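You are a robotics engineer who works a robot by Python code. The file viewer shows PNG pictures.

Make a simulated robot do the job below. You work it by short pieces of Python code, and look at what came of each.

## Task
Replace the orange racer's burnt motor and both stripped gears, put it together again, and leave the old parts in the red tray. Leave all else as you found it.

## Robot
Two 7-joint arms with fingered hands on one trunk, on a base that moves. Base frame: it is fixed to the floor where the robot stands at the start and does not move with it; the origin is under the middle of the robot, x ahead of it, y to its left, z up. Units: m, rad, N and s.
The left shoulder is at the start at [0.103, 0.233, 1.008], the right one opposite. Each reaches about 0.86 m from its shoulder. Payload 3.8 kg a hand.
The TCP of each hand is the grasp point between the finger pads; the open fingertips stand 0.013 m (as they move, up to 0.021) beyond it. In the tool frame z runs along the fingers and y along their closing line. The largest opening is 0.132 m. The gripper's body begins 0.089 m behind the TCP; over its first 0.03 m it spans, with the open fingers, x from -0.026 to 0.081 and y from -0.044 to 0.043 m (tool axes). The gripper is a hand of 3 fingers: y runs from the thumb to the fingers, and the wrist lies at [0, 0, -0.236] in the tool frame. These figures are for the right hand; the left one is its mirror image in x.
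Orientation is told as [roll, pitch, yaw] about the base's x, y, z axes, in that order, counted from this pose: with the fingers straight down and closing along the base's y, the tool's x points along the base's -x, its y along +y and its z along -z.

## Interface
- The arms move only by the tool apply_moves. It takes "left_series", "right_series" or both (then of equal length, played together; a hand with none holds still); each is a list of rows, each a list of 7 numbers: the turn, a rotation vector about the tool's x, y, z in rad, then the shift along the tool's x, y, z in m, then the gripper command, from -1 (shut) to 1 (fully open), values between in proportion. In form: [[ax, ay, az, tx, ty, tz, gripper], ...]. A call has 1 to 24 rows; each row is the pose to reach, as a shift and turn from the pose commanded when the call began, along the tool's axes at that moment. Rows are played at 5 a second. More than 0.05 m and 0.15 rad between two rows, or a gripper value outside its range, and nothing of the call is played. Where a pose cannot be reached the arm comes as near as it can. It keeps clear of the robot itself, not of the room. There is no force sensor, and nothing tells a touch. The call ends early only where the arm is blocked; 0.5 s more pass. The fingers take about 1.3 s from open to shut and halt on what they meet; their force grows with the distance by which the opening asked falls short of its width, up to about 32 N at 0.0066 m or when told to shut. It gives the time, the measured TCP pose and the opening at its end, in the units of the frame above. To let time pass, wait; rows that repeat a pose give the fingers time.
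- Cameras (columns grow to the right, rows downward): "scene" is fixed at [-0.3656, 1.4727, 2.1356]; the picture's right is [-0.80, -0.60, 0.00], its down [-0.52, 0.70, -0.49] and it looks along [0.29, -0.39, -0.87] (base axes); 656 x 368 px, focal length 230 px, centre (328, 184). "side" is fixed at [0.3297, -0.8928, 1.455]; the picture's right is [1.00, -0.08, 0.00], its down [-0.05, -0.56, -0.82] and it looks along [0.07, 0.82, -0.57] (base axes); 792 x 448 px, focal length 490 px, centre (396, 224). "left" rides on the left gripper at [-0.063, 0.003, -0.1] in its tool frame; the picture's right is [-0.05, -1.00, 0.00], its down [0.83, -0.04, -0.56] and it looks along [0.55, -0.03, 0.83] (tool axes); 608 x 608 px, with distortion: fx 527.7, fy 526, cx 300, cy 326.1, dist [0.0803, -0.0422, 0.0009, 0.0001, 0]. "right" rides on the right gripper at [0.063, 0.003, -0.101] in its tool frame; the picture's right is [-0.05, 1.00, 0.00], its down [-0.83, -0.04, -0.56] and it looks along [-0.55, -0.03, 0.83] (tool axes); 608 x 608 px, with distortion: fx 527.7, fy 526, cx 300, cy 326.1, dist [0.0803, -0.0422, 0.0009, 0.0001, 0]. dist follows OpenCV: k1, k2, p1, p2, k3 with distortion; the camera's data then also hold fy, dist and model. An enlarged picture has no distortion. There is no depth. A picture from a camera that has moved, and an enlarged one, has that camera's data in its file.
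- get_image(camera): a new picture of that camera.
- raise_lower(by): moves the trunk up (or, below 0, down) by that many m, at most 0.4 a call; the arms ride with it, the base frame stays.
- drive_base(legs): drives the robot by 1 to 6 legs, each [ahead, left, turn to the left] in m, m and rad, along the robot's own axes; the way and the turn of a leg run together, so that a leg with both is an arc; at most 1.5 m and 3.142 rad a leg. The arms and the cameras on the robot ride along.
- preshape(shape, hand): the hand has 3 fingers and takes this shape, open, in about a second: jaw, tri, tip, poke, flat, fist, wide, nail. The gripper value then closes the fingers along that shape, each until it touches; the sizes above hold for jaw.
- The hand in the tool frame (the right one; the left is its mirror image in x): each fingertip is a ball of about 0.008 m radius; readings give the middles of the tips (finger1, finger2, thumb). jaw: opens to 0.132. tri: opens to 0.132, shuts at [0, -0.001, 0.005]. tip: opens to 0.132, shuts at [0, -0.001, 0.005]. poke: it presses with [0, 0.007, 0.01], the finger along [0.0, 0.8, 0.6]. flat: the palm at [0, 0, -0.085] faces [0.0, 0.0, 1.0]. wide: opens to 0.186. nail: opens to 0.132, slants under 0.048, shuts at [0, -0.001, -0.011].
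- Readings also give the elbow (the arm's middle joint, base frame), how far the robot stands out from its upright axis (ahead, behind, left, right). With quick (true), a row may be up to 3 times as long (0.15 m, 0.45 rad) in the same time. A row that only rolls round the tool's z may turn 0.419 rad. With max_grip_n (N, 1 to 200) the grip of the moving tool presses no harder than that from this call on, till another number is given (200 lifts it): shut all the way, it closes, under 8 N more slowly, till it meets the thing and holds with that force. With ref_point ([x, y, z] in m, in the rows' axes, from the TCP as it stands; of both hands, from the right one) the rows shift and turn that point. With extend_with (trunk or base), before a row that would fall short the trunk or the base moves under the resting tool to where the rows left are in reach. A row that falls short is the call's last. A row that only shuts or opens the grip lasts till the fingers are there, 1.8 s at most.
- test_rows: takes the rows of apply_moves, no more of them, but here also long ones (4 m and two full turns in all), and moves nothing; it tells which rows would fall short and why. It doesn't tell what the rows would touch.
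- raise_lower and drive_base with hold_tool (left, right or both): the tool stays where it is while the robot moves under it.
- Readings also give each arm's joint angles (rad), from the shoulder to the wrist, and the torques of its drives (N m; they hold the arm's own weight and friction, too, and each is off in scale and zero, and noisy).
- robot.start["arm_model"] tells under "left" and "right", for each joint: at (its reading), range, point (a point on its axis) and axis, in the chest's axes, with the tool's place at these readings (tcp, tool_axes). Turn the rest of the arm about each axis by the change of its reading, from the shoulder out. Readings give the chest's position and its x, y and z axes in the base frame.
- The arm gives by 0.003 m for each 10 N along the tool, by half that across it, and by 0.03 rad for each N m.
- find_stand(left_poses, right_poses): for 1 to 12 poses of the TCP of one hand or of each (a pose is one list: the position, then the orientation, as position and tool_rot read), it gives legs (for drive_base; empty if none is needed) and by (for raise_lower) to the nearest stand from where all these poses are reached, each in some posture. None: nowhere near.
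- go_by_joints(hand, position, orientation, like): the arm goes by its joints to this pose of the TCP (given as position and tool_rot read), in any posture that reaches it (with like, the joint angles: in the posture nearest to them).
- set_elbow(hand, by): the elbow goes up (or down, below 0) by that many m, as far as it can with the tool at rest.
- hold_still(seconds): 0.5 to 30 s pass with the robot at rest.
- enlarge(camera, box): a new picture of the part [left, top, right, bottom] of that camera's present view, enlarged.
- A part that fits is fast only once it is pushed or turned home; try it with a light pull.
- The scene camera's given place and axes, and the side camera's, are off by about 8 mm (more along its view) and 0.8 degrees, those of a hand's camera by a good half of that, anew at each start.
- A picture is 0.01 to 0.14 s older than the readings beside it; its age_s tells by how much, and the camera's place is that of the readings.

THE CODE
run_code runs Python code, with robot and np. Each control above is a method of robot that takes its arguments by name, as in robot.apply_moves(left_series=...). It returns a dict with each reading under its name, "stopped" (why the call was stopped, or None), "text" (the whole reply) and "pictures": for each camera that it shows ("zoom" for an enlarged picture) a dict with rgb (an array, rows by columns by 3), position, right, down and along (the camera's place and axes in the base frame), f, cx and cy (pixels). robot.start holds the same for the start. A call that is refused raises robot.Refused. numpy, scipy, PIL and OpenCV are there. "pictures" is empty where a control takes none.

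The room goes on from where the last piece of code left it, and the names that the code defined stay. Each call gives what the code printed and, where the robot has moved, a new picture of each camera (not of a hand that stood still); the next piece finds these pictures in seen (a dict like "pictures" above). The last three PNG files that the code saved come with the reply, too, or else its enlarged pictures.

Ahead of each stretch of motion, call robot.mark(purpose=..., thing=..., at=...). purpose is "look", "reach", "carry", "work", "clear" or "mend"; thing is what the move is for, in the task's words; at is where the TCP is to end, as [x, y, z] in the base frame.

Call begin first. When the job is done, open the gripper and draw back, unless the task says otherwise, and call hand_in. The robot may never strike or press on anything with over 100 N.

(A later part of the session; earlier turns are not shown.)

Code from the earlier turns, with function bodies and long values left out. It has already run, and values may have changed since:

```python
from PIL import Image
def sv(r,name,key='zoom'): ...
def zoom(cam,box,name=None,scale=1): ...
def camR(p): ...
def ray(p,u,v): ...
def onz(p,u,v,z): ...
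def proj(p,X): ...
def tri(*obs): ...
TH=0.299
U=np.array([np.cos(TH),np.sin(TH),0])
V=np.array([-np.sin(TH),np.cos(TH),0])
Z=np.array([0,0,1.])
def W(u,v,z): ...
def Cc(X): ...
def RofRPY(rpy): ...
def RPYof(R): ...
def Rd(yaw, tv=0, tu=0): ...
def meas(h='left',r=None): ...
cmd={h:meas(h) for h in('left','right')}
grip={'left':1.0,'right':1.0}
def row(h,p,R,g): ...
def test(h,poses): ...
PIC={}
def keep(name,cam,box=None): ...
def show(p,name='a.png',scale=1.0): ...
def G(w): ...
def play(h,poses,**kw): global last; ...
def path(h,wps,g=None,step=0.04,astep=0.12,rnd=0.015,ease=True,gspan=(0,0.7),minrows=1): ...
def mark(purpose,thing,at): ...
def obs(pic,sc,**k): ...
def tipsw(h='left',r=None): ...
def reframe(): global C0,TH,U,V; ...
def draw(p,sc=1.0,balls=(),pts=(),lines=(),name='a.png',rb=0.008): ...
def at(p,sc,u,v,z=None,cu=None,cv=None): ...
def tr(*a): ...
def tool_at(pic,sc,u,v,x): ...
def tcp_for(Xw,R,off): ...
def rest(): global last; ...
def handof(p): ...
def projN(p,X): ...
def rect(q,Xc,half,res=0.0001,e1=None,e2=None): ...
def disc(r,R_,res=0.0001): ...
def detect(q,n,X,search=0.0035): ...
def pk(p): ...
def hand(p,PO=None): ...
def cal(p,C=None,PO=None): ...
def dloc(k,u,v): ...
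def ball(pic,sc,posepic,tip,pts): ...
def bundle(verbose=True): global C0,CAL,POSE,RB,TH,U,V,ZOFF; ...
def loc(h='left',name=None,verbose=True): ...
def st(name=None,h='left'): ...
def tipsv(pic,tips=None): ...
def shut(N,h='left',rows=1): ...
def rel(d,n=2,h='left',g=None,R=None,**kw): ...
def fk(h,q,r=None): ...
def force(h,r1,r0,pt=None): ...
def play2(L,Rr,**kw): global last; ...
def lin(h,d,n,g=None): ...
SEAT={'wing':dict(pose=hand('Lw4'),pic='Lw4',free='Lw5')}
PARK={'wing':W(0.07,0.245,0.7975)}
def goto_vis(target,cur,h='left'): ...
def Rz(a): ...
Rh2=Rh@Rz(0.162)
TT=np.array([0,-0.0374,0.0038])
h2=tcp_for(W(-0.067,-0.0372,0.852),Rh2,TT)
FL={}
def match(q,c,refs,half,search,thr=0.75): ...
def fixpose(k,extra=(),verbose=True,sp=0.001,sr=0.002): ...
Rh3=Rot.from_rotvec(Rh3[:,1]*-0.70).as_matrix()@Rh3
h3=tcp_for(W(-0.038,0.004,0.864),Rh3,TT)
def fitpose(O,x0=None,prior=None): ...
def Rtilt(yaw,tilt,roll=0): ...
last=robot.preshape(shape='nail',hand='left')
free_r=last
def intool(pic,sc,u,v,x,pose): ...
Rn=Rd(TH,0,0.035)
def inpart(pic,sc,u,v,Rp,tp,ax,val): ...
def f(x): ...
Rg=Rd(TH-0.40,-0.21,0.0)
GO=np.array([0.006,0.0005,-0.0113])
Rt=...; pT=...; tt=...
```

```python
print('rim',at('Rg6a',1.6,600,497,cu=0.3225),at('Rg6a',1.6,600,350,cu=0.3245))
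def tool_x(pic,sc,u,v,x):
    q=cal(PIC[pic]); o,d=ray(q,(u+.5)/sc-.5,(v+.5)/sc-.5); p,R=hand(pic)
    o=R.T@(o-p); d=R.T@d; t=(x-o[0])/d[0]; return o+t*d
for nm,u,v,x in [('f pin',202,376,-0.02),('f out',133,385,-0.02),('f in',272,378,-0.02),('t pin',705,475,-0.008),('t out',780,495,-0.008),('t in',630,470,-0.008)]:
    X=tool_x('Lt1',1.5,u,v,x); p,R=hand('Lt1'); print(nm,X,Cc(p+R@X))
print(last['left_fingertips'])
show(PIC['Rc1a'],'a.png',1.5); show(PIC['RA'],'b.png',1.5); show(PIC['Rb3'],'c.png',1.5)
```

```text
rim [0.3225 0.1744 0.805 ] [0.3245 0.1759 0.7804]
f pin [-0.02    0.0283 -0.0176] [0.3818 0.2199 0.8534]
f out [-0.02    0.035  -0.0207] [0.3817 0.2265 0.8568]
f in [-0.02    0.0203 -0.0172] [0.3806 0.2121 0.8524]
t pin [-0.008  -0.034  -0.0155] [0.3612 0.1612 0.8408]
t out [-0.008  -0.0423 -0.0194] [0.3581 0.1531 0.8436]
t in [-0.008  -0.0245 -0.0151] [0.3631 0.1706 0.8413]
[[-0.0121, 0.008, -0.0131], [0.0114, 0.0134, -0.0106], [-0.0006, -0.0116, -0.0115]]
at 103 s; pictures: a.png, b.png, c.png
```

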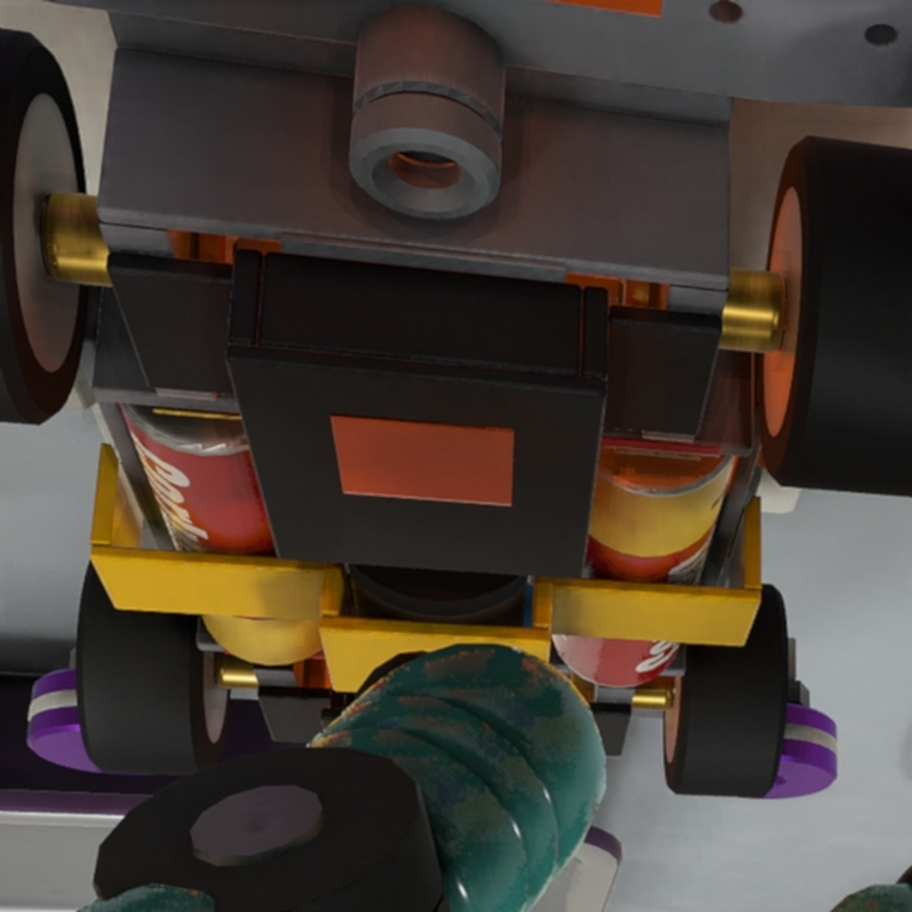

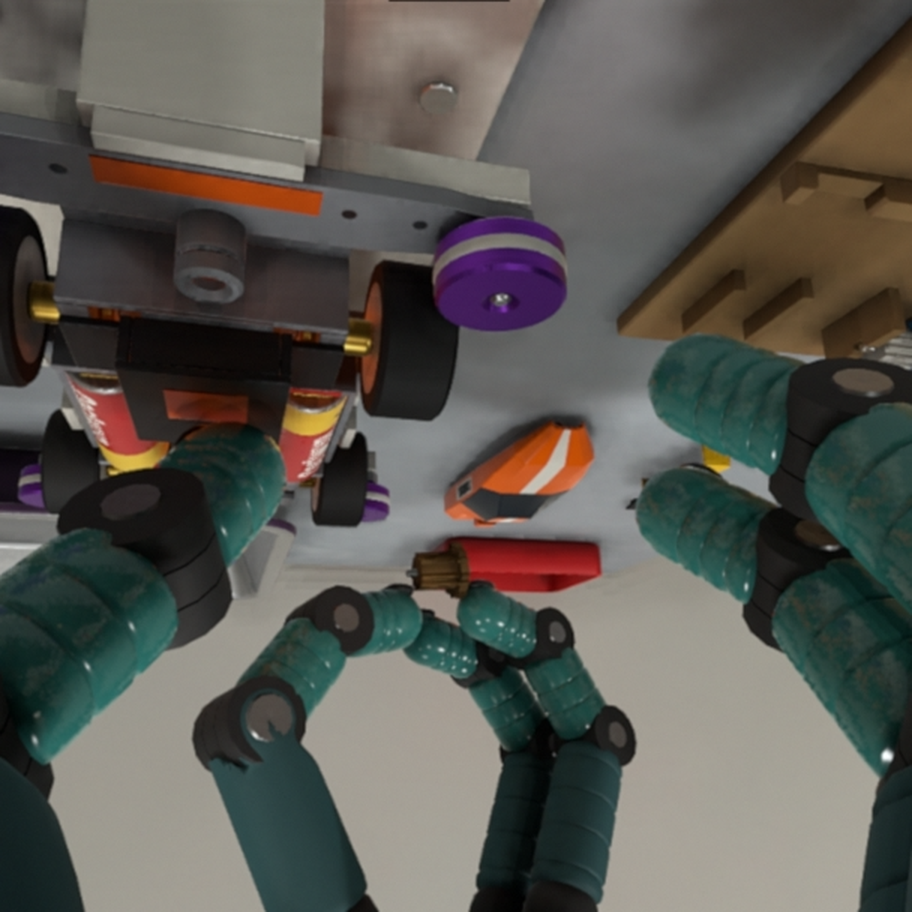

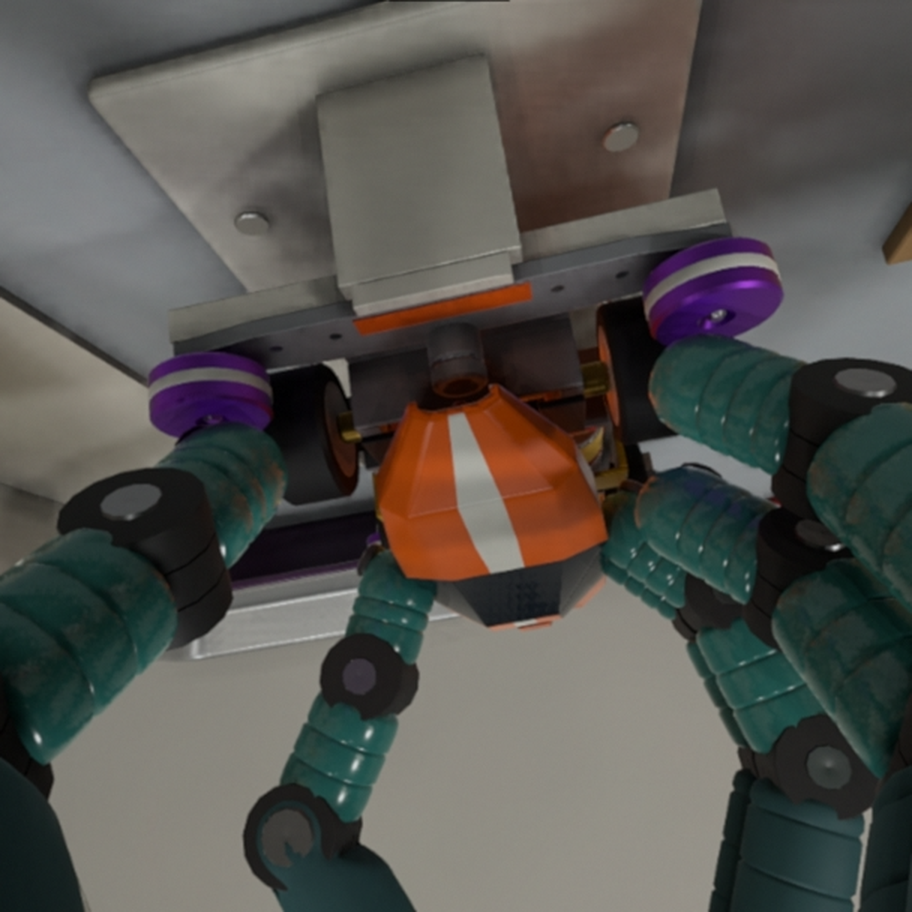

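```python
def seg(a,b,r0,r1,n=5):
    a=np.array(a,float); b=np.array(b,float); return [np.r_[a+(b-a)*t,r0+(r1-r0)*t] for t in np.linspace(0,1,n)]
def hmodel(h,shape,w):
    S=[]; sx=1 if h=='right' else -1
    for x,s in ((0.012,1),(-0.012,1),(0,-1)):
        y=w/2+0.008
        if shape=='nail': b=(x,s*y,-0.0115); j1=(x,s*(y+0.021),-0.0165); j2=(x,s*(y+0.037),-0.045)
        else: b=(x,s*y,0.0045); j1=(x,s*(y+0.0125),-0.013); j2=(x,s*(y*0.75+0.035),-0.044)
        S+=seg(b,j1,0.008,0.0105,4)+seg(j1,j2,0.0105,0.012,4)+seg(j2,(x,s*0.03,-0.10),0.012,0.013,5)
    for y in (-0.02,0,0.02):
        for z in (-0.11,-0.135): S.append(np.array([0,y,z,0.028]))
    S+=seg((0,0,-0.15),(0,0,-0.2),0.035,0.038,3)+[np.array([0,0,-0.236,0.047])]
    for y in (-0.012,0.012):
        for z in (-0.115,-0.145): S.append(np.array([-sx*0.034,y,z,0.014]))
    S.append(np.array([sx*0.066,0.003,-0.108,0.022]))
    return np.array(S)
def hworld(M,p,R): return np.c_[M[:,:3]@R.T+p,M[:,3]]
def hgap(A,B):
    D=np.linalg.norm(A[:,None,:3]-B[None,:,:3],axis=2)-A[:,None,3]-B[None,:,3]; i,j=np.unravel_index(D.argmin(),D.shape)
    return round(float(D.min()),4),int(i),int(j)
Rg2=Rd(TH-0.40,-0.31,0)
Lcov=hworld(hmodel('left','nail',0.0235),W(-0.036,0,0.8377),Rn)
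Lcov2=hworld(hmodel('left','nail',0.0235),W(-0.036,0,0.86),Rn)
Lgear=hworld(hmodel('left','nail',0.0145),tcp_for(W(-0.027,0,0.8444),Rg2,GO),Rg2)
MR=hmodel('right','jaw',0.056)
print('bumper',at('RA',1.5,400,245,z=0.826),at('RA',1.5,400,175,z=0.826),at('RA',1.5,92,157,z=0.826),at('RA',1.5,322,192,z=0.826),at('RA',1.5,320,214,z=0.826))
for tb in [(-0.064,0.017,0.834),(-0.0625,0.0,0.841),(-0.064,-0.017,0.835)]:
  for yr in (0.0,0.3,0.6,0.9):
    for tl in (0.7,0.9,1.1):
        R=Rtilt(TH+yr,tl); p=tcp_for(W(*tb),R,TT); B=hworld(MR,p,R)
        print(tb,yr,tl,hgap(Lcov,B),hgap(Lcov2,B),hgap(Lgear,B),test('right',[(cmd['right'][0]+0.02*Z,cmd['right'][1]),(p+0.02*Z,R),(p-0.007*Z,R)])[:75].replace('\n',' '))
```

```text
bumper [-0.0652  0.0255  0.826 ] [-0.08    0.0226  0.826 ] [-0.0741 -0.0127  0.826 ] [-0.0744  0.0137  0.826 ] [-0.0698  0.0139  0.826 ]
(-0.064, 0.017, 0.834) 0.0 0.7 (0.0064, 0, 27) (0.0208, 0, 29) (0.0104, 52, 49) every row is in reach right fingertips at the last pose, as now bent (base 
(-0.064, 0.017, 0.834) 0.0 0.9 (0.0065, 0, 26) (0.0233, 0, 28) (0.0223, 0, 26) every row is in reach right fingertips at the last pose, as now bent (base 
(-0.064, 0.017, 0.834) 0.0 1.1 (0.0064, 0, 26) (0.0248, 0, 27) (0.0222, 0, 26) every row is in reach right fingertips at the last pose, as now bent (base 
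(-0.064, 0.017, 0.834) 0.3 0.7 (0.0059, 0, 27) (0.0194, 0, 29) (0.009, 52, 49) every row is in reach right fingertips at the last pose, as now bent (base 
(-0.064, 0.017, 0.834) 0.3 0.9 (0.0068, 0, 26) (0.0224, 0, 28) (0.0227, 0, 26) every row is in reach right fingertips at the last pose, as now bent (base 
(-0.064, 0.017, 0.834) 0.3 1.1 (0.0067, 0, 26) (0.0245, 0, 27) (0.0226, 0, 26) right hand would fall short: row 2, 3 (row 2: joint 4 at its end (1 is at t
(-0.064, 0.017, 0.834) 0.6 0.7 (0.0051, 0, 27) (0.0176, 0, 29) (0.0016, 50, 49) every row is in reach right fingertips at the last pose, as now bent (base 
(-0.064, 0.017, 0.834) 0.6 0.9 (0.0061, 0, 27) (0.0209, 0, 29) (0.0164, 33, 33) right hand would fall short: row 2 (row 2: joint 4 at its end (1 is at the 
(-0.064, 0.017, 0.834) 0.6 1.1 (0.007, 0, 26) (0.0235, 0, 28) (0.02, 32, 33) right hand would fall short: row 2, 3 (row 2: joint 4 at its end (1 is at t
(-0.064, 0.017, 0.834) 0.9 0.7 (0.003, 0, 28) (0.0075, 27, 33) (-0.0031, 50, 49) every row is in reach right fingertips at the last pose, as now bent (base 
(-0.064, 0.017, 0.834) 0.9 0.9 (0.005, 0, 28) (0.0123, 27, 33) (0.0046, 32, 33) every row is in reach right fingertips at the last pose, as now bent (base 
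(-0.064, 0.017, 0.834) 0.9 1.1 (0.006, 0, 27) (0.0179, 28, 33) (0.006, 32, 33) every row is in reach right fingertips at the last pose, as now bent (base 
(-0.0625, 0.0, 0.841) 0.0 0.7 (0.0087, 0, 26) (0.0225, 0, 27) (-0.0003, 52, 49) every row is in reach right fingertips at the last pose, as now bent (base 
(-0.0625, 0.0, 0.841) 0.0 0.9 (0.0086, 0, 26) (0.0229, 0, 26) (0.0221, 50, 49) every row is in reach right fingertips at the last pose, as now bent (base 
(-0.0625, 0.0, 0.841) 0.0 1.1 (0.0085, 0, 26) (0.0228, 0, 26) (0.0221, 0, 26) right hand would fall short: row 2 (row 2: joint 4, 6 at its end (1 is at t
(-0.0625, 0.0, 0.841) 0.3 0.7 (0.0089, 0, 26) (0.0196, 26, 29) (-0.003, 50, 49) every row is in reach right fingertips at the last pose, as now bent (base 
(-0.0625, 0.0, 0.841) 0.3 0.9 (0.0087, 0, 26) (0.0226, 26, 29) (0.0175, 35, 33) right hand would fall short: row 2, 3 (row 2: joint 4 at its end (1 is at t
(-0.0625, 0.0, 0.841) 0.3 1.1 (0.0086, 0, 26) (0.0229, 0, 26) (0.02, 31, 29) right hand would fall short: row 2, 3 (row 2: joint 4 at its end (1 is at t
(-0.0625, 0.0, 0.841) 0.6 0.7 (0.0092, 0, 26) (0.0142, 27, 31) (-0.0038, 50, 49) every row is in reach right fingertips at the last pose, as now bent (base 
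(-0.0625, 0.0, 0.841) 0.6 0.9 (0.009, 0, 26) (0.0183, 27, 31) (0.0055, 33, 33) every row is in reach right fingertips at the last pose, as now bent (base 
(-0.0625, 0.0, 0.841) 0.6 1.1 (0.0089, 0, 26) (0.021, 26, 29) (0.0101, 33, 33) right hand would fall short: row 2, 3 (row 2: joint 4 at its end (1 is at t
(-0.0625, 0.0, 0.841) 0.9 0.7 (0.0066, 32, 33) (0.0041, 29, 33) (-0.0108, 35, 33) every row is in reach right fingertips at the last pose, as now bent (base 
(-0.0625, 0.0, 0.841) 0.9 0.9 (0.0078, 26, 29) (0.0085, 29, 33) (-0.0078, 33, 33) every row is in reach right fingertips at the last pose, as now bent (base 
(-0.0625, 0.0, 0.841) 0.9 1.1 (0.0087, 26, 29) (0.0139, 29, 32) (-0.0035, 33, 33) every row is in reach right fingertips at the last pose, as now bent (base 
(-0.064, -0.017, 0.835) 0.0 0.7 (0.0035, 3, 13) (0.0188, 3, 15) (-0.0035, 50, 49) every row is in reach right fingertips at the last pose, as now bent (base 
(-0.064, -0.017, 0.835) 0.0 0.9 (0.003, 3, 13) (0.0193, 3, 14) (0.0168, 29, 27) every row is in reach right fingertips at the last pose, as now bent (base 
(-0.064, -0.017, 0.835) 0.0 1.1 (0.0031, 3, 13) (0.0192, 3, 13) (0.0169, 28, 26) right hand would fall short: row 2 (row 2: joint 4, 6 at its end (1 is at t
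(-0.064, -0.017, 0.835) 0.3 0.7 (0.0149, 27, 28) (0.0232, 29, 31) (-0.0, 50, 49) every row is in reach right fingertips at the last pose, as now bent (base 
(-0.064, -0.017, 0.835) 0.3 0.9 (0.0155, 26, 26) (0.0267, 28, 29) (0.0128, 31, 29) right hand would fall short: row 2, 3 (row 2: joint 4 at its end (1 is at t
(-0.064, -0.017, 0.835) 0.3 1.1 (0.0154, 26, 26) (0.0292, 26, 27) (0.0151, 31, 29) right hand would fall short: row 2, 3 (row 2: joint 4 at its end (1 is at t
(-0.064, -0.017, 0.835) 0.6 0.7 (0.0108, 28, 29) (0.0168, 29, 32) (-0.0006, 33, 32) every row is in reach right fingertips at the last pose, as now bent (base 
(-0.064, -0.017, 0.835) 0.6 0.9 (0.013, 28, 29) (0.0219, 29, 31) (0.0052, 33, 32) right hand would fall short: row 2 (row 2: joint 4 at its end (1 is at the 
(-0.064, -0.017, 0.835) 0.6 1.1 (0.015, 28, 29) (0.0259, 28, 29) (0.0101, 31, 29) right hand would fall short: row 2, 3 (row 2: joint 4 at its end (1 is at t
(-0.064, -0.017, 0.835) 0.9 0.7 (0.0046, 32, 33) (0.0084, 29, 32) (-0.0105, 33, 33) every row is in reach right fingertips at the last pose, as now bent (base 
(-0.064, -0.017, 0.835) 0.9 0.9 (0.0076, 29, 31) (0.0146, 29, 32) (-0.0032, 33, 32) every row is in reach right fingertips at the last pose, as now bent (base 
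(-0.064, -0.017, 0.835) 0.9 1.1 (0.0098, 28, 29) (0.0202, 29, 31) (0.0033, 32, 31) every row is in reach right fingertips at the last pose, as now bent (base
at 103 s; pictures: scene, side
```

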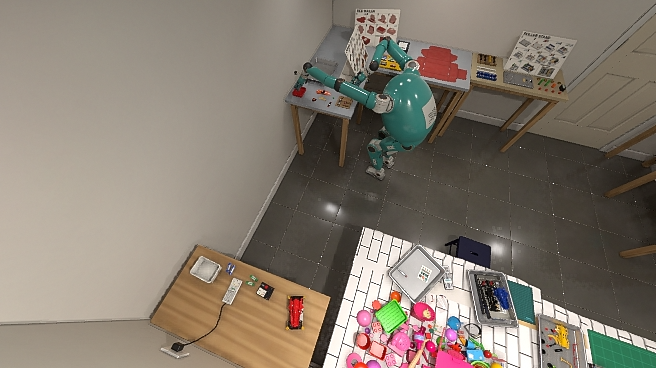

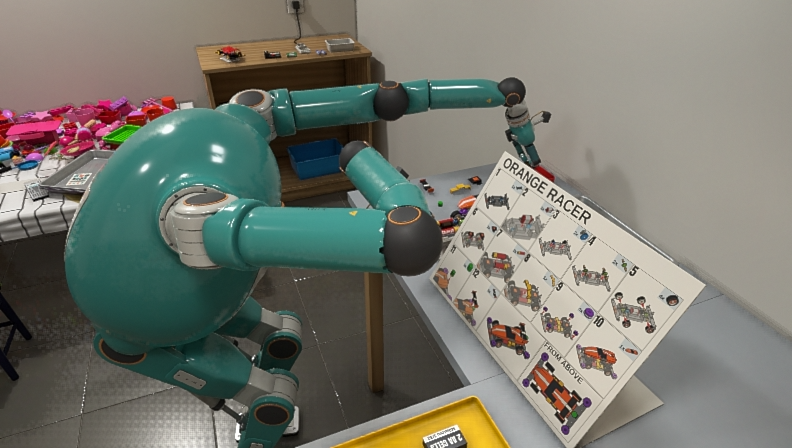

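```python
pT2=cmd['left'][0]-0.010*V-0.0285*Z+0.002*U
mark('carry','old rear gear to the red tray',pT2)
play('left',path('left',[(cmd['left'][0]-0.009*V-0.012*Z+0.002*U,None),(pT2,None)],step=0.016,rnd=0.006))
print(last['left_grip_width'],Cc(meas('left')[0]))
keep('Lt2','left'); 
mark('clear','old rear gear',pT2)
play('left',[(pT2,Rt,G(0.016))]*2)
keep('Lt3','left'); print(last['left_grip_width'])
Image.fromarray(np.hstack([PIC['Lt2']['rgb'],PIC['Lt3']['rgb']])).save('a.png')
PARK['tray']=(pT2,Rt)
```

```text
0.0061 [0.3656 0.1862 0.7967]
0.0159
at 106 s; pictures: scene, left, side, a.png
```

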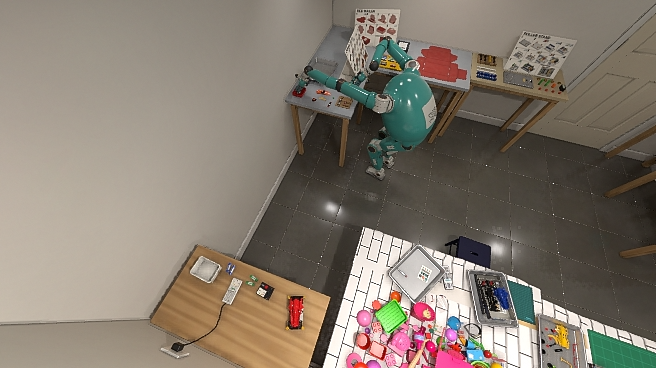

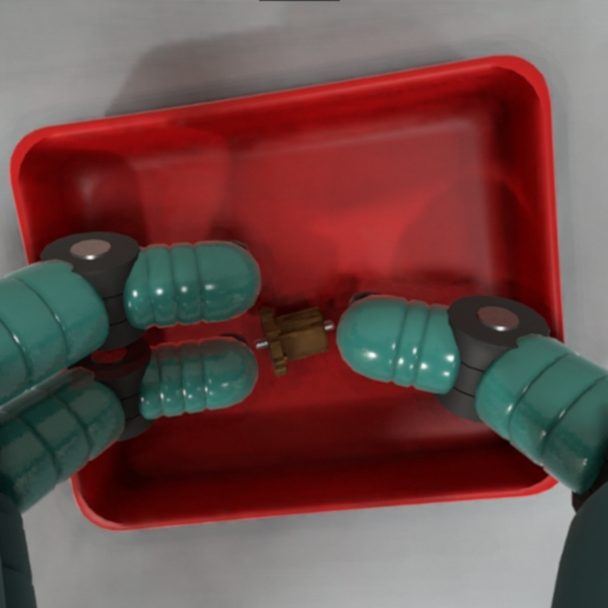

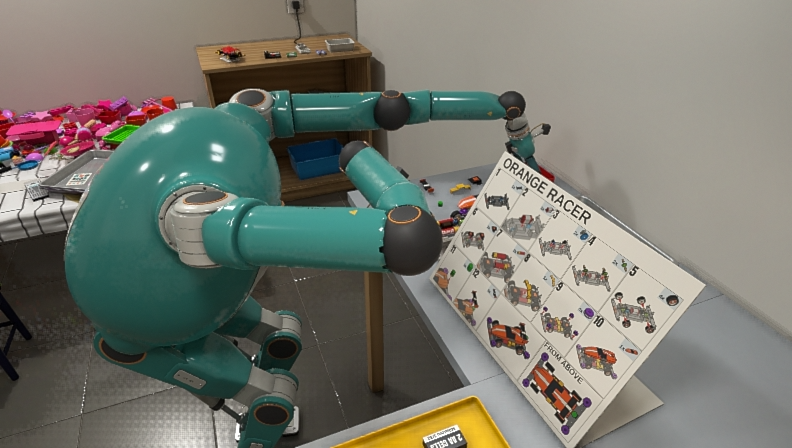

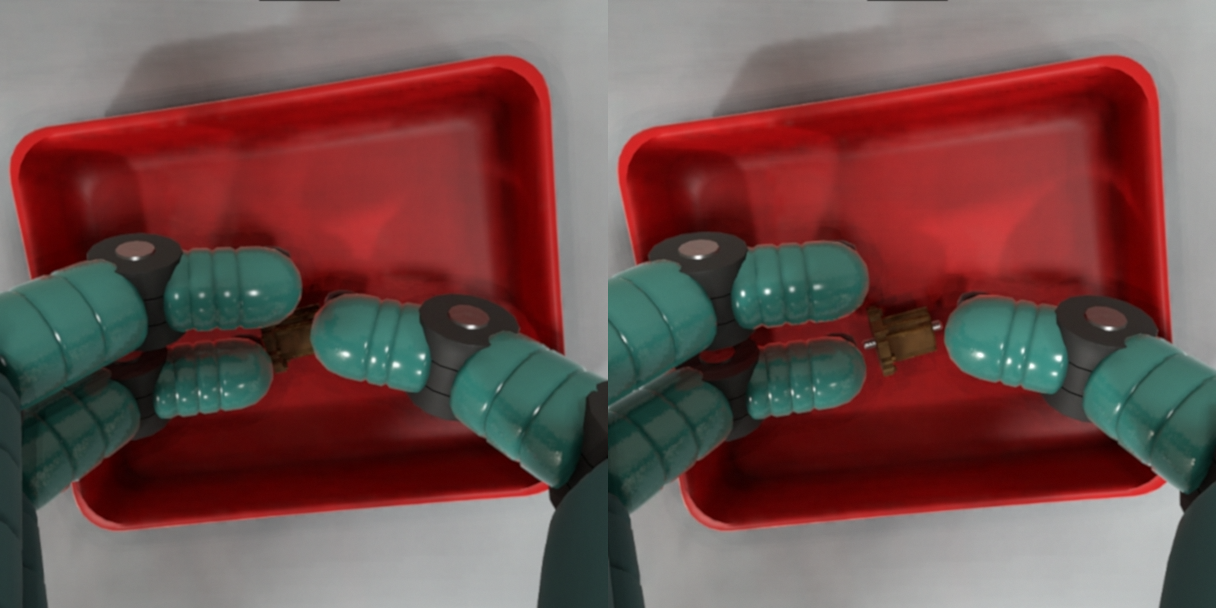

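```python
Rh4=Rtilt(TH+0.0,0.88)
h4=tcp_for(W(-0.066,0.002,0.842),Rh4,TT)      # contact
pR=cmd['right'][0]
RR=path('right',[(pR+0.019*Z-0.002*U,None),(h4+0.020*Z,Rh4),(h4+0.004*Z,Rh4)],step=0.012,astep=0.06,rnd=0.005)
RR+= [(h4-0.002*Z,Rh4,grip['right']),(h4-0.007*Z,Rh4,grip['right'])]
pL=cmd['left'][0]; hov=W(-0.0365,0.0,0.862)
LL=path('left',[(pL+0.05*Z-0.012*U,None),(W(0.15,0.09,0.885),Rd(TH-0.1,-0.15)),(hov+0.02*Z+0.015*U,Rn),(hov,Rn)],g=G(0.0235),gspan=(0.25,0.7),rnd=0.02,step=0.042)
print(len(RR),len(LL))
gm=min((hgap(hworld(hmodel('left','nail',0.0235),*LL[min(i,len(LL)-1)][:2]),hworld(MR,*RR[min(i,len(RR)-1)][:2]))[0],i) for i in range(max(len(LL),len(RR)))); print(gm)
print(test('right',[x[:2] for x in RR])[:200])
```

```text
14 16
(0.0296, 15)
every row is in reach
right fingertips at the last pose, as now bent (base frame): [[0.435, 0.05, 0.826], [0.45, 0.054, 0.844], [0.464, -0.018, 0.836]]
at 106 s; pictures: scene, side
```

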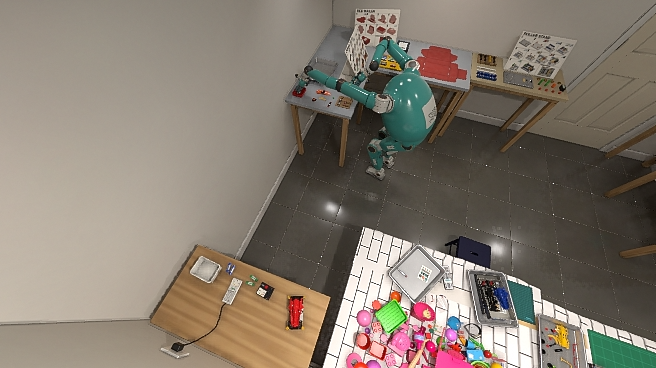

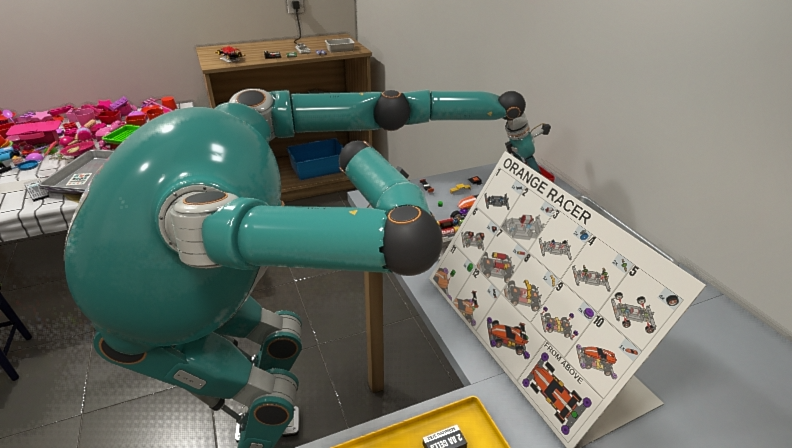

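```python
mark('reach','front gear cover',W(-0.036,0,0.8365))
play2(LL,RR)
p,R=st('Lf1')
keep('Rf1','right')
print('right thumb',Cc(meas('right')[0]+meas('right')[1]@np.array(last['right_fingertips'][2])),force('right',last,free_r))
keep('Lf1a','left',[150,230,450,530])
show(PIC['Lf1a'],'a.png',1.5); show(PIC['Rf1'],'b.png',1.5)
```

```text
marks ['hfM1', 'flRP', 'flRM'] res [0.3 1.  4.2] corr [ 0.0003  0.0009 -0.0007 -0.0003 -0.0004 -0.0005]
t 110.0 vis [-0.0356  0.0007  0.8619] read [-0.0363 -0.0001  0.8626] cmd [-0.0365 -0.      0.862 ] rpy [ 0.0315 -0.0021  0.3006] w 0.022
 tips tool [[-0.0125, 0.0183, -0.0111], [0.0122, 0.0194, -0.0113], [0.0005, -0.0206, -0.0118]] car [[-0.0231, 0.0187, 0.8736], [-0.0478, 0.0198, 0.8738], [-0.0361, -0.0202, 0.8731]]
 tau [16.46, 3.44, 6.24, -1.1, -0.12, 0.02, -0.03] q [2.265, 0.702, -1.309, 1.597, -1.37, 1.667, 0.133]
right thumb [-0.0636  0.0041  0.8404] [-4.7 -1.7 -7.3]
at 110 s; pictures: scene, right, left, side, a.png, b.png
```

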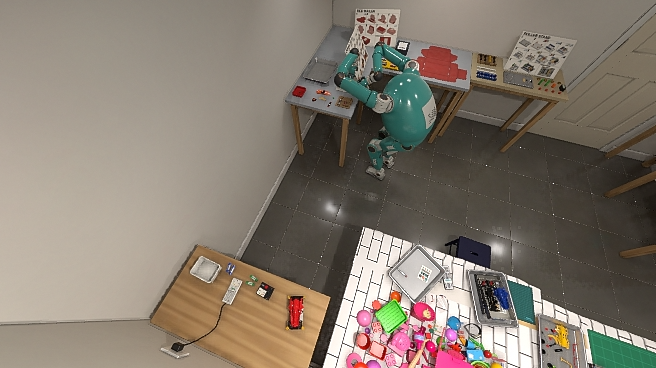

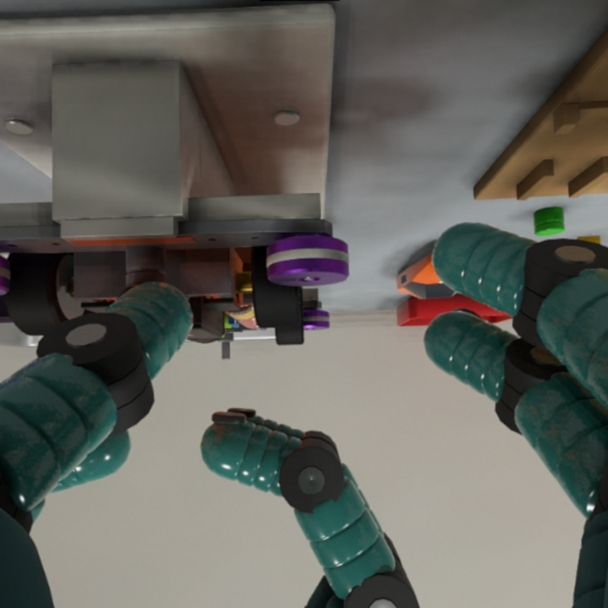

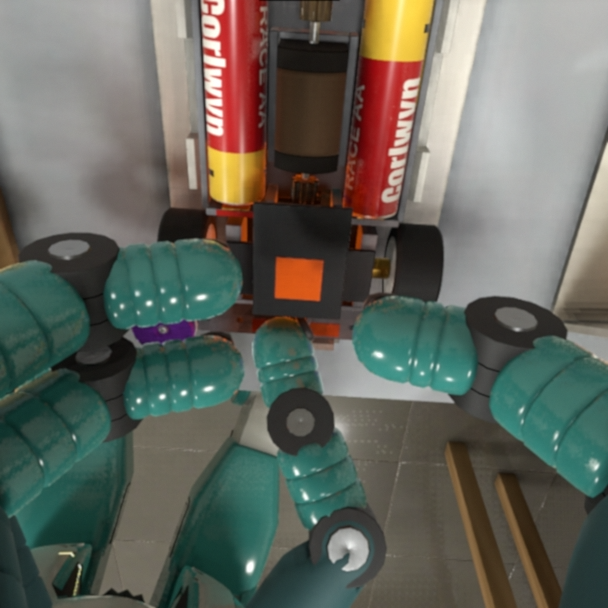

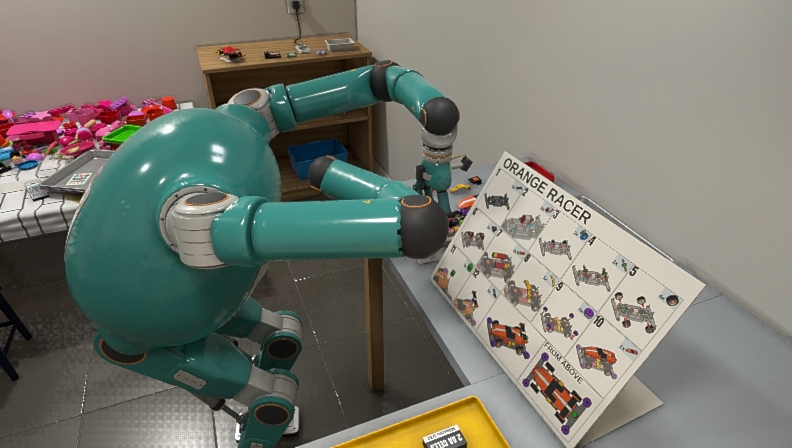

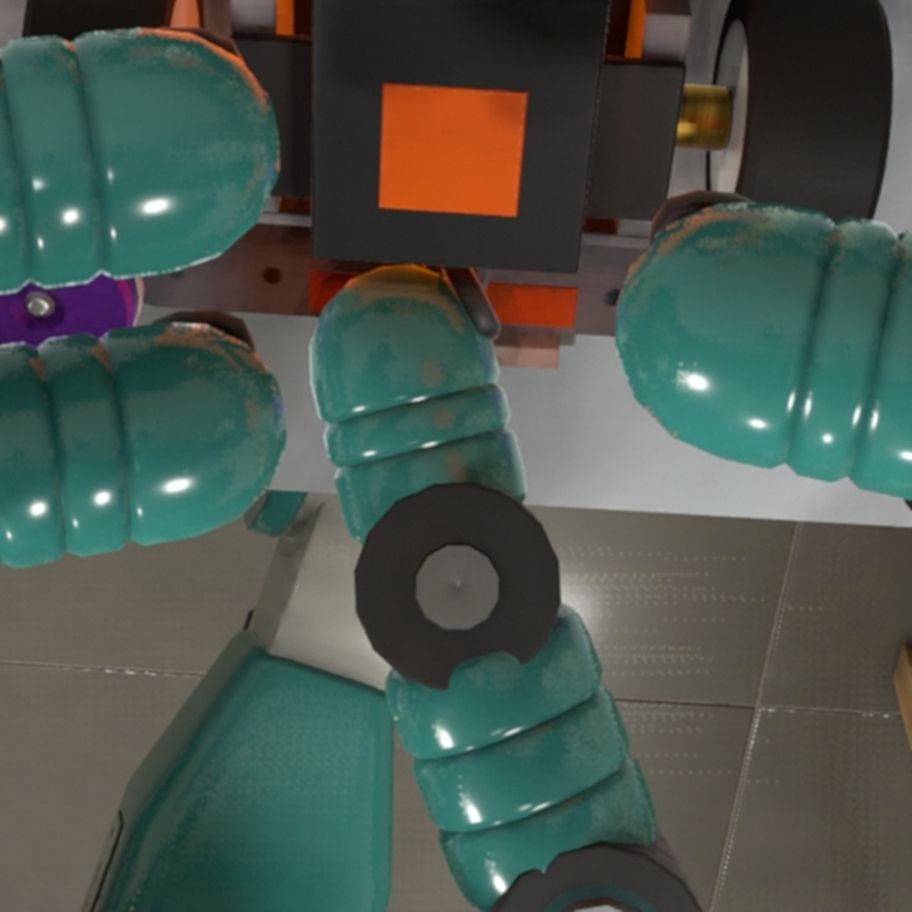

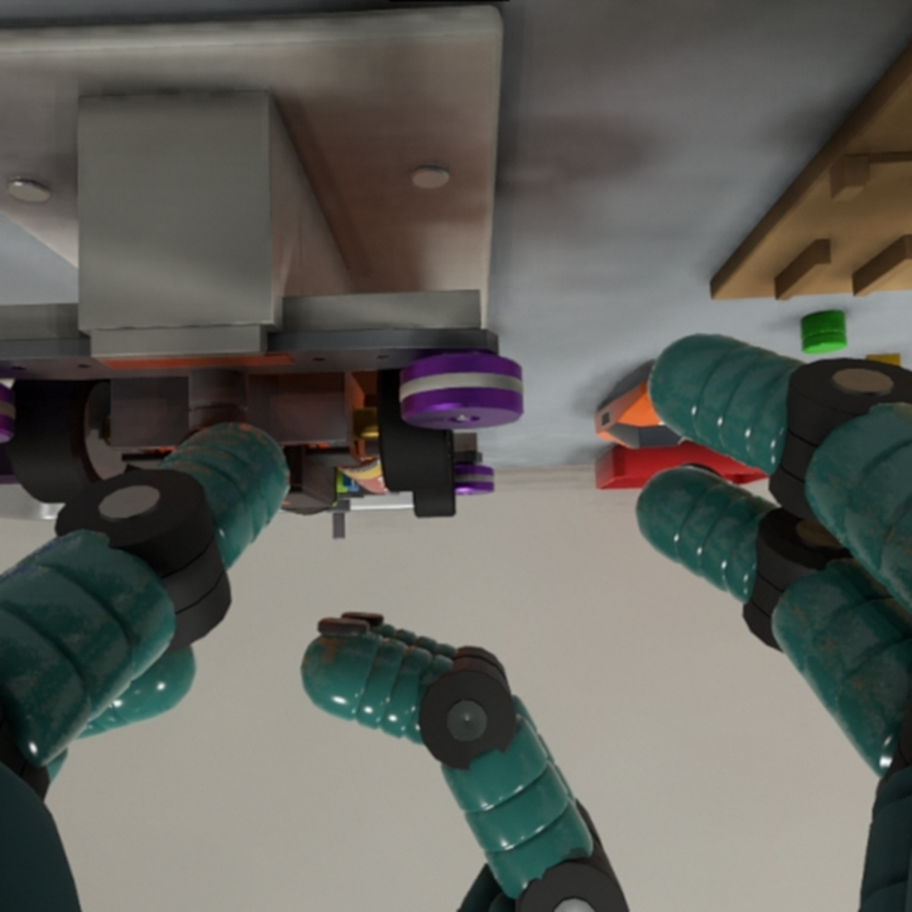

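```python
print([at('Lf1a',1.5,u,v,z=0.843) for u,v in [(384,84),(527,92),(378,208),(517,217),(312,258),(578,272)]])
tgt=W(-0.0367,-0.0002,0.8362)
mark('reach','front gear cover',tgt)
LL=path('left',[(tgt,Rn)],step=0.009,minrows=4)
RR=lin('right',[0,0,-0.004],2)
play2(LL,RR)
p,R=st('Lf2'); keep('Rf2','right',[100,220,380,500]); keep('Lf2a','left',[150,200,450,500])
print('right thumb',Cc(meas('right')[0]+meas('right')[1]@np.array(last['right_fingertips'][2])),force('right',last,free_r))
show(PIC['Lf2a'],'a.png',1.5); show(PIC['Rf2'],'b.png',1.5); show(PIC['Ln5a'],'c.png',1.0)
```

```text
[array([-0.0341,  0.0059,  0.843 ]), array([-0.034, -0.006,  0.843]), array([-0.0461,  0.0061,  0.843 ]), array([-0.0462, -0.0061,  0.843 ]), array([-0.0517,  0.0118,  0.843 ]), array([-0.0515, -0.0119,  0.843 ])]
 marks ['hfM1', 'flRP', 'flRM'] res [0.3 0.9 1.6] corr [ 0.0004  0.0012 -0.0006  0.0002 -0.0008 -0.0012]
t 111.2 vis [-0.0371 -0.0001  0.8368] read [-0.0364 -0.0002  0.8383] cmd [-0.0367 -0.0002  0.8362] rpy [ 0.0293 -0.0031  0.3003] w 0.0222
 tips tool [[-0.0125, 0.0183, -0.0111], [0.0122, 0.0194, -0.0113], [0.0005, -0.0206, -0.0118]] car [[-0.0247, 0.0179, 0.8485], [-0.0494, 0.019, 0.8486], [-0.0377, -0.021, 0.848]]
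 tau [14.01, 4.63, 5.35, 0.32, -0.05, 0.0, 0.0] q [2.227, 0.695, -1.328, 1.616, -1.408, 1.628, 0.143]
right thumb [-0.0634  0.0045  0.8401] [ -3.6  -1.7 -14.3]
at 111 s; pictures: scene, left, side, a.png, b.png, c.png
```

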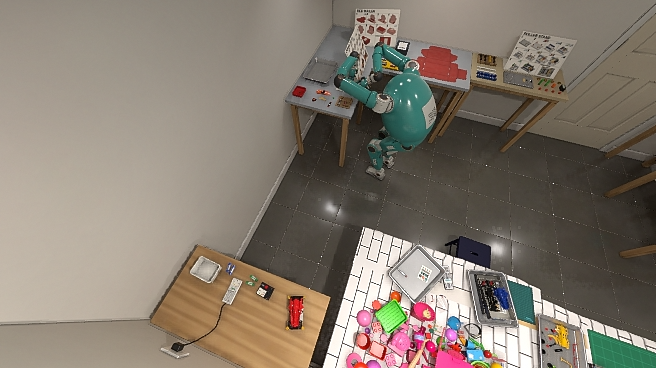

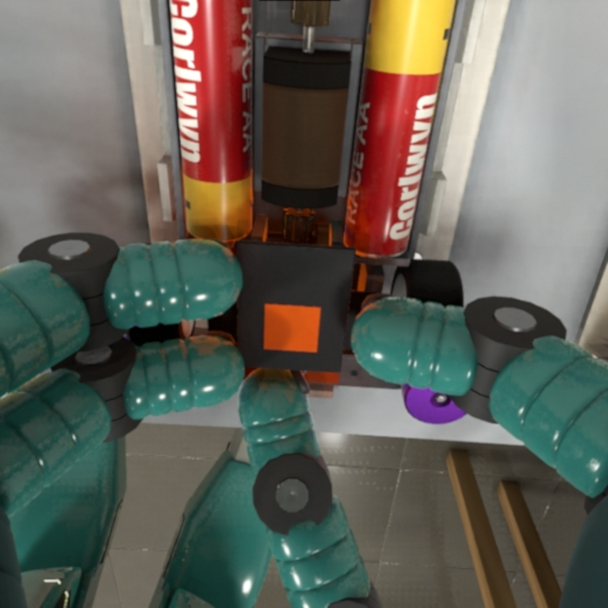

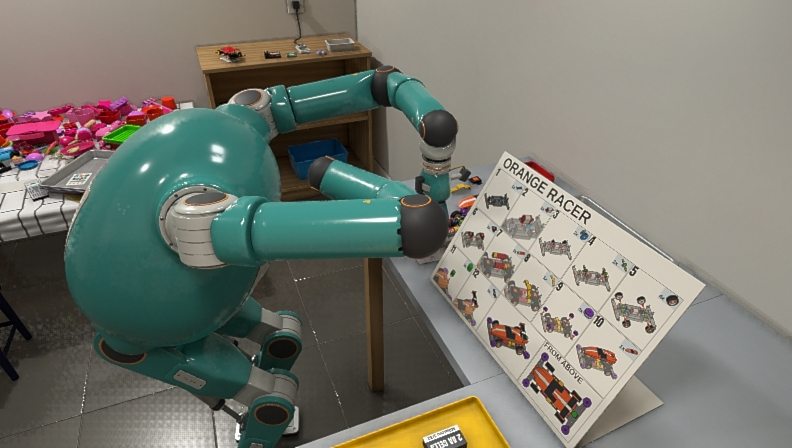

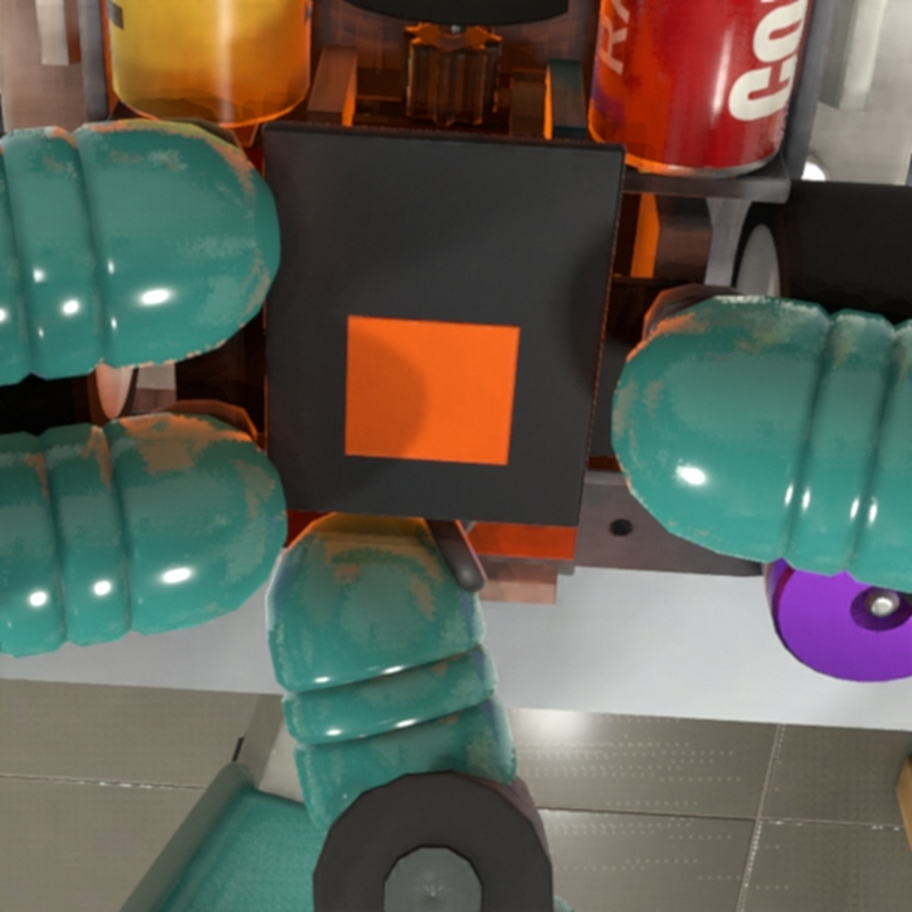

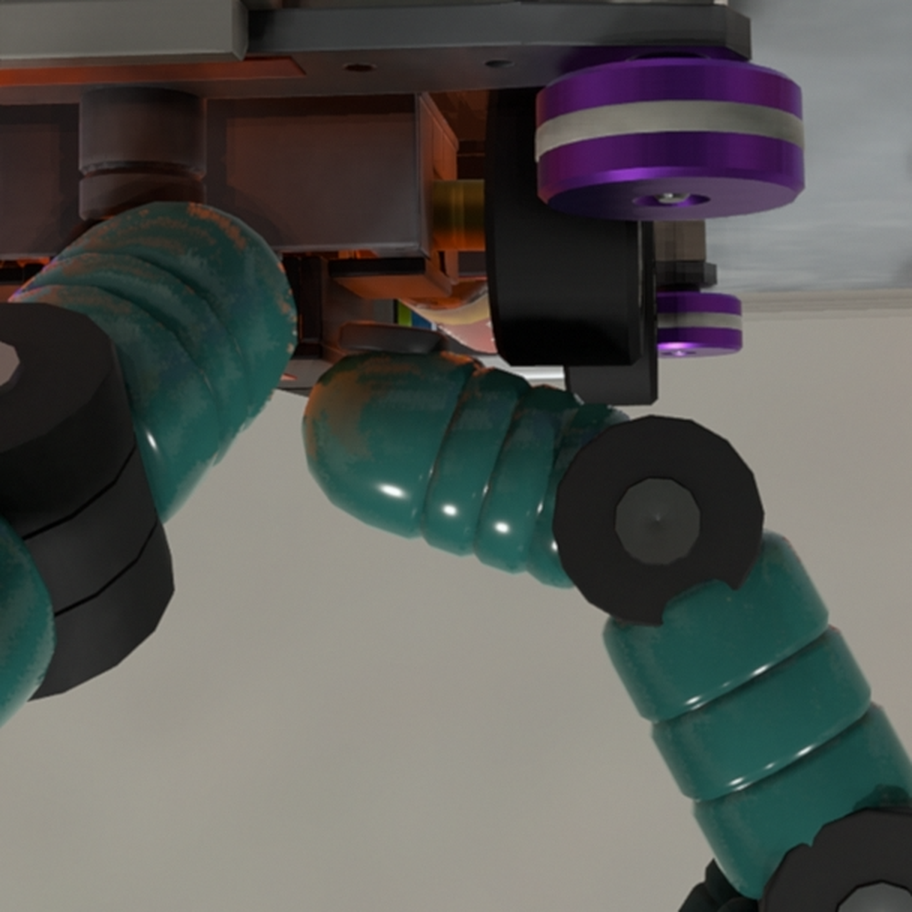

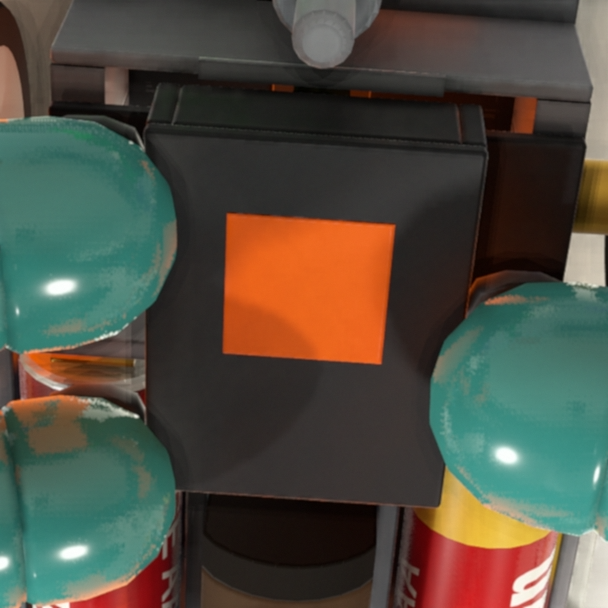

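```python
mark('work','front gear cover',W(-0.036,0,0.852))
p1=cmd['left'][0]+0.0011*U+0.0008*V
play('left',[(p1,Rn,G(0.019)),(p1,Rn,G(0.013)),(p1,Rn,G(0.013))],max_grip_n=16)
p,R=st('Lf3'); keep('Lf3a','left',[200,200,400,400]); SEAT['fcover']=(p,R,cmd['left'])
FL.pop('flRP',None); FL.pop('flRM',None)
rel([0,0,0.008],4)
p,R=st('Lf4'); keep('Lf4a','left',[200,200,400,400]); keep('Rf4','right',[100,220,380,500])
Image.fromarray(np.hstack([PIC['Lf3a']['rgb'],PIC['Lf4a']['rgb']])).save('a.png'); show(PIC['Rf4'],'b.png',1.5)
```

```text
marks ['flRP', 'flRM'] res [0.  0.2 0.3] corr [ 0.0001  0.0003  0.      0.0006 -0.0003 -0.0002]
t 112.4 vis [-0.0356  0.0011  0.8369] read [-0.0352  0.0008  0.8375] cmd [-0.0356  0.0006  0.8362] rpy [ 0.0306 -0.0032  0.2991] w 0.0183
 tips tool [[-0.0123, 0.0172, -0.011], [0.0121, 0.0169, -0.0105], [0.0004, -0.0184, -0.0123]] car [[-0.0233, 0.0179, 0.8485], [-0.0477, 0.0177, 0.8479], [-0.0361, -0.0177, 0.8487]]
 tau [15.92, 5.0, 5.51, -0.47, -0.14, 0.09, 0.03] q [2.225, 0.698, -1.328, 1.616, -1.408, 1.63, 0.138]
 no landmarks
t 113.7 vis [-0.0374  0.0016  0.8442] read [-0.0364  0.0016  0.845 ] cmd [-0.0356  0.0006  0.8442] rpy [ 0.0319 -0.0049  0.2985] w 0.0172
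 tips tool [[-0.0123, 0.0172, -0.011], [0.0121, 0.0169, -0.0105], [0.0004, -0.0184, -0.0123]] car [[-0.0251, 0.0184, 0.8558], [-0.0495, 0.0181, 0.8551], [-0.0379, -0.0172, 0.8559]]
 tau [16.75, 4.57, 6.07, -0.63, -0.06, 0.07, -0.06] q [2.238, 0.7, -1.319, 1.613, -1.398, 1.642, 0.14]
at 114 s; pictures: scene, left, side, a.png, b.png
```

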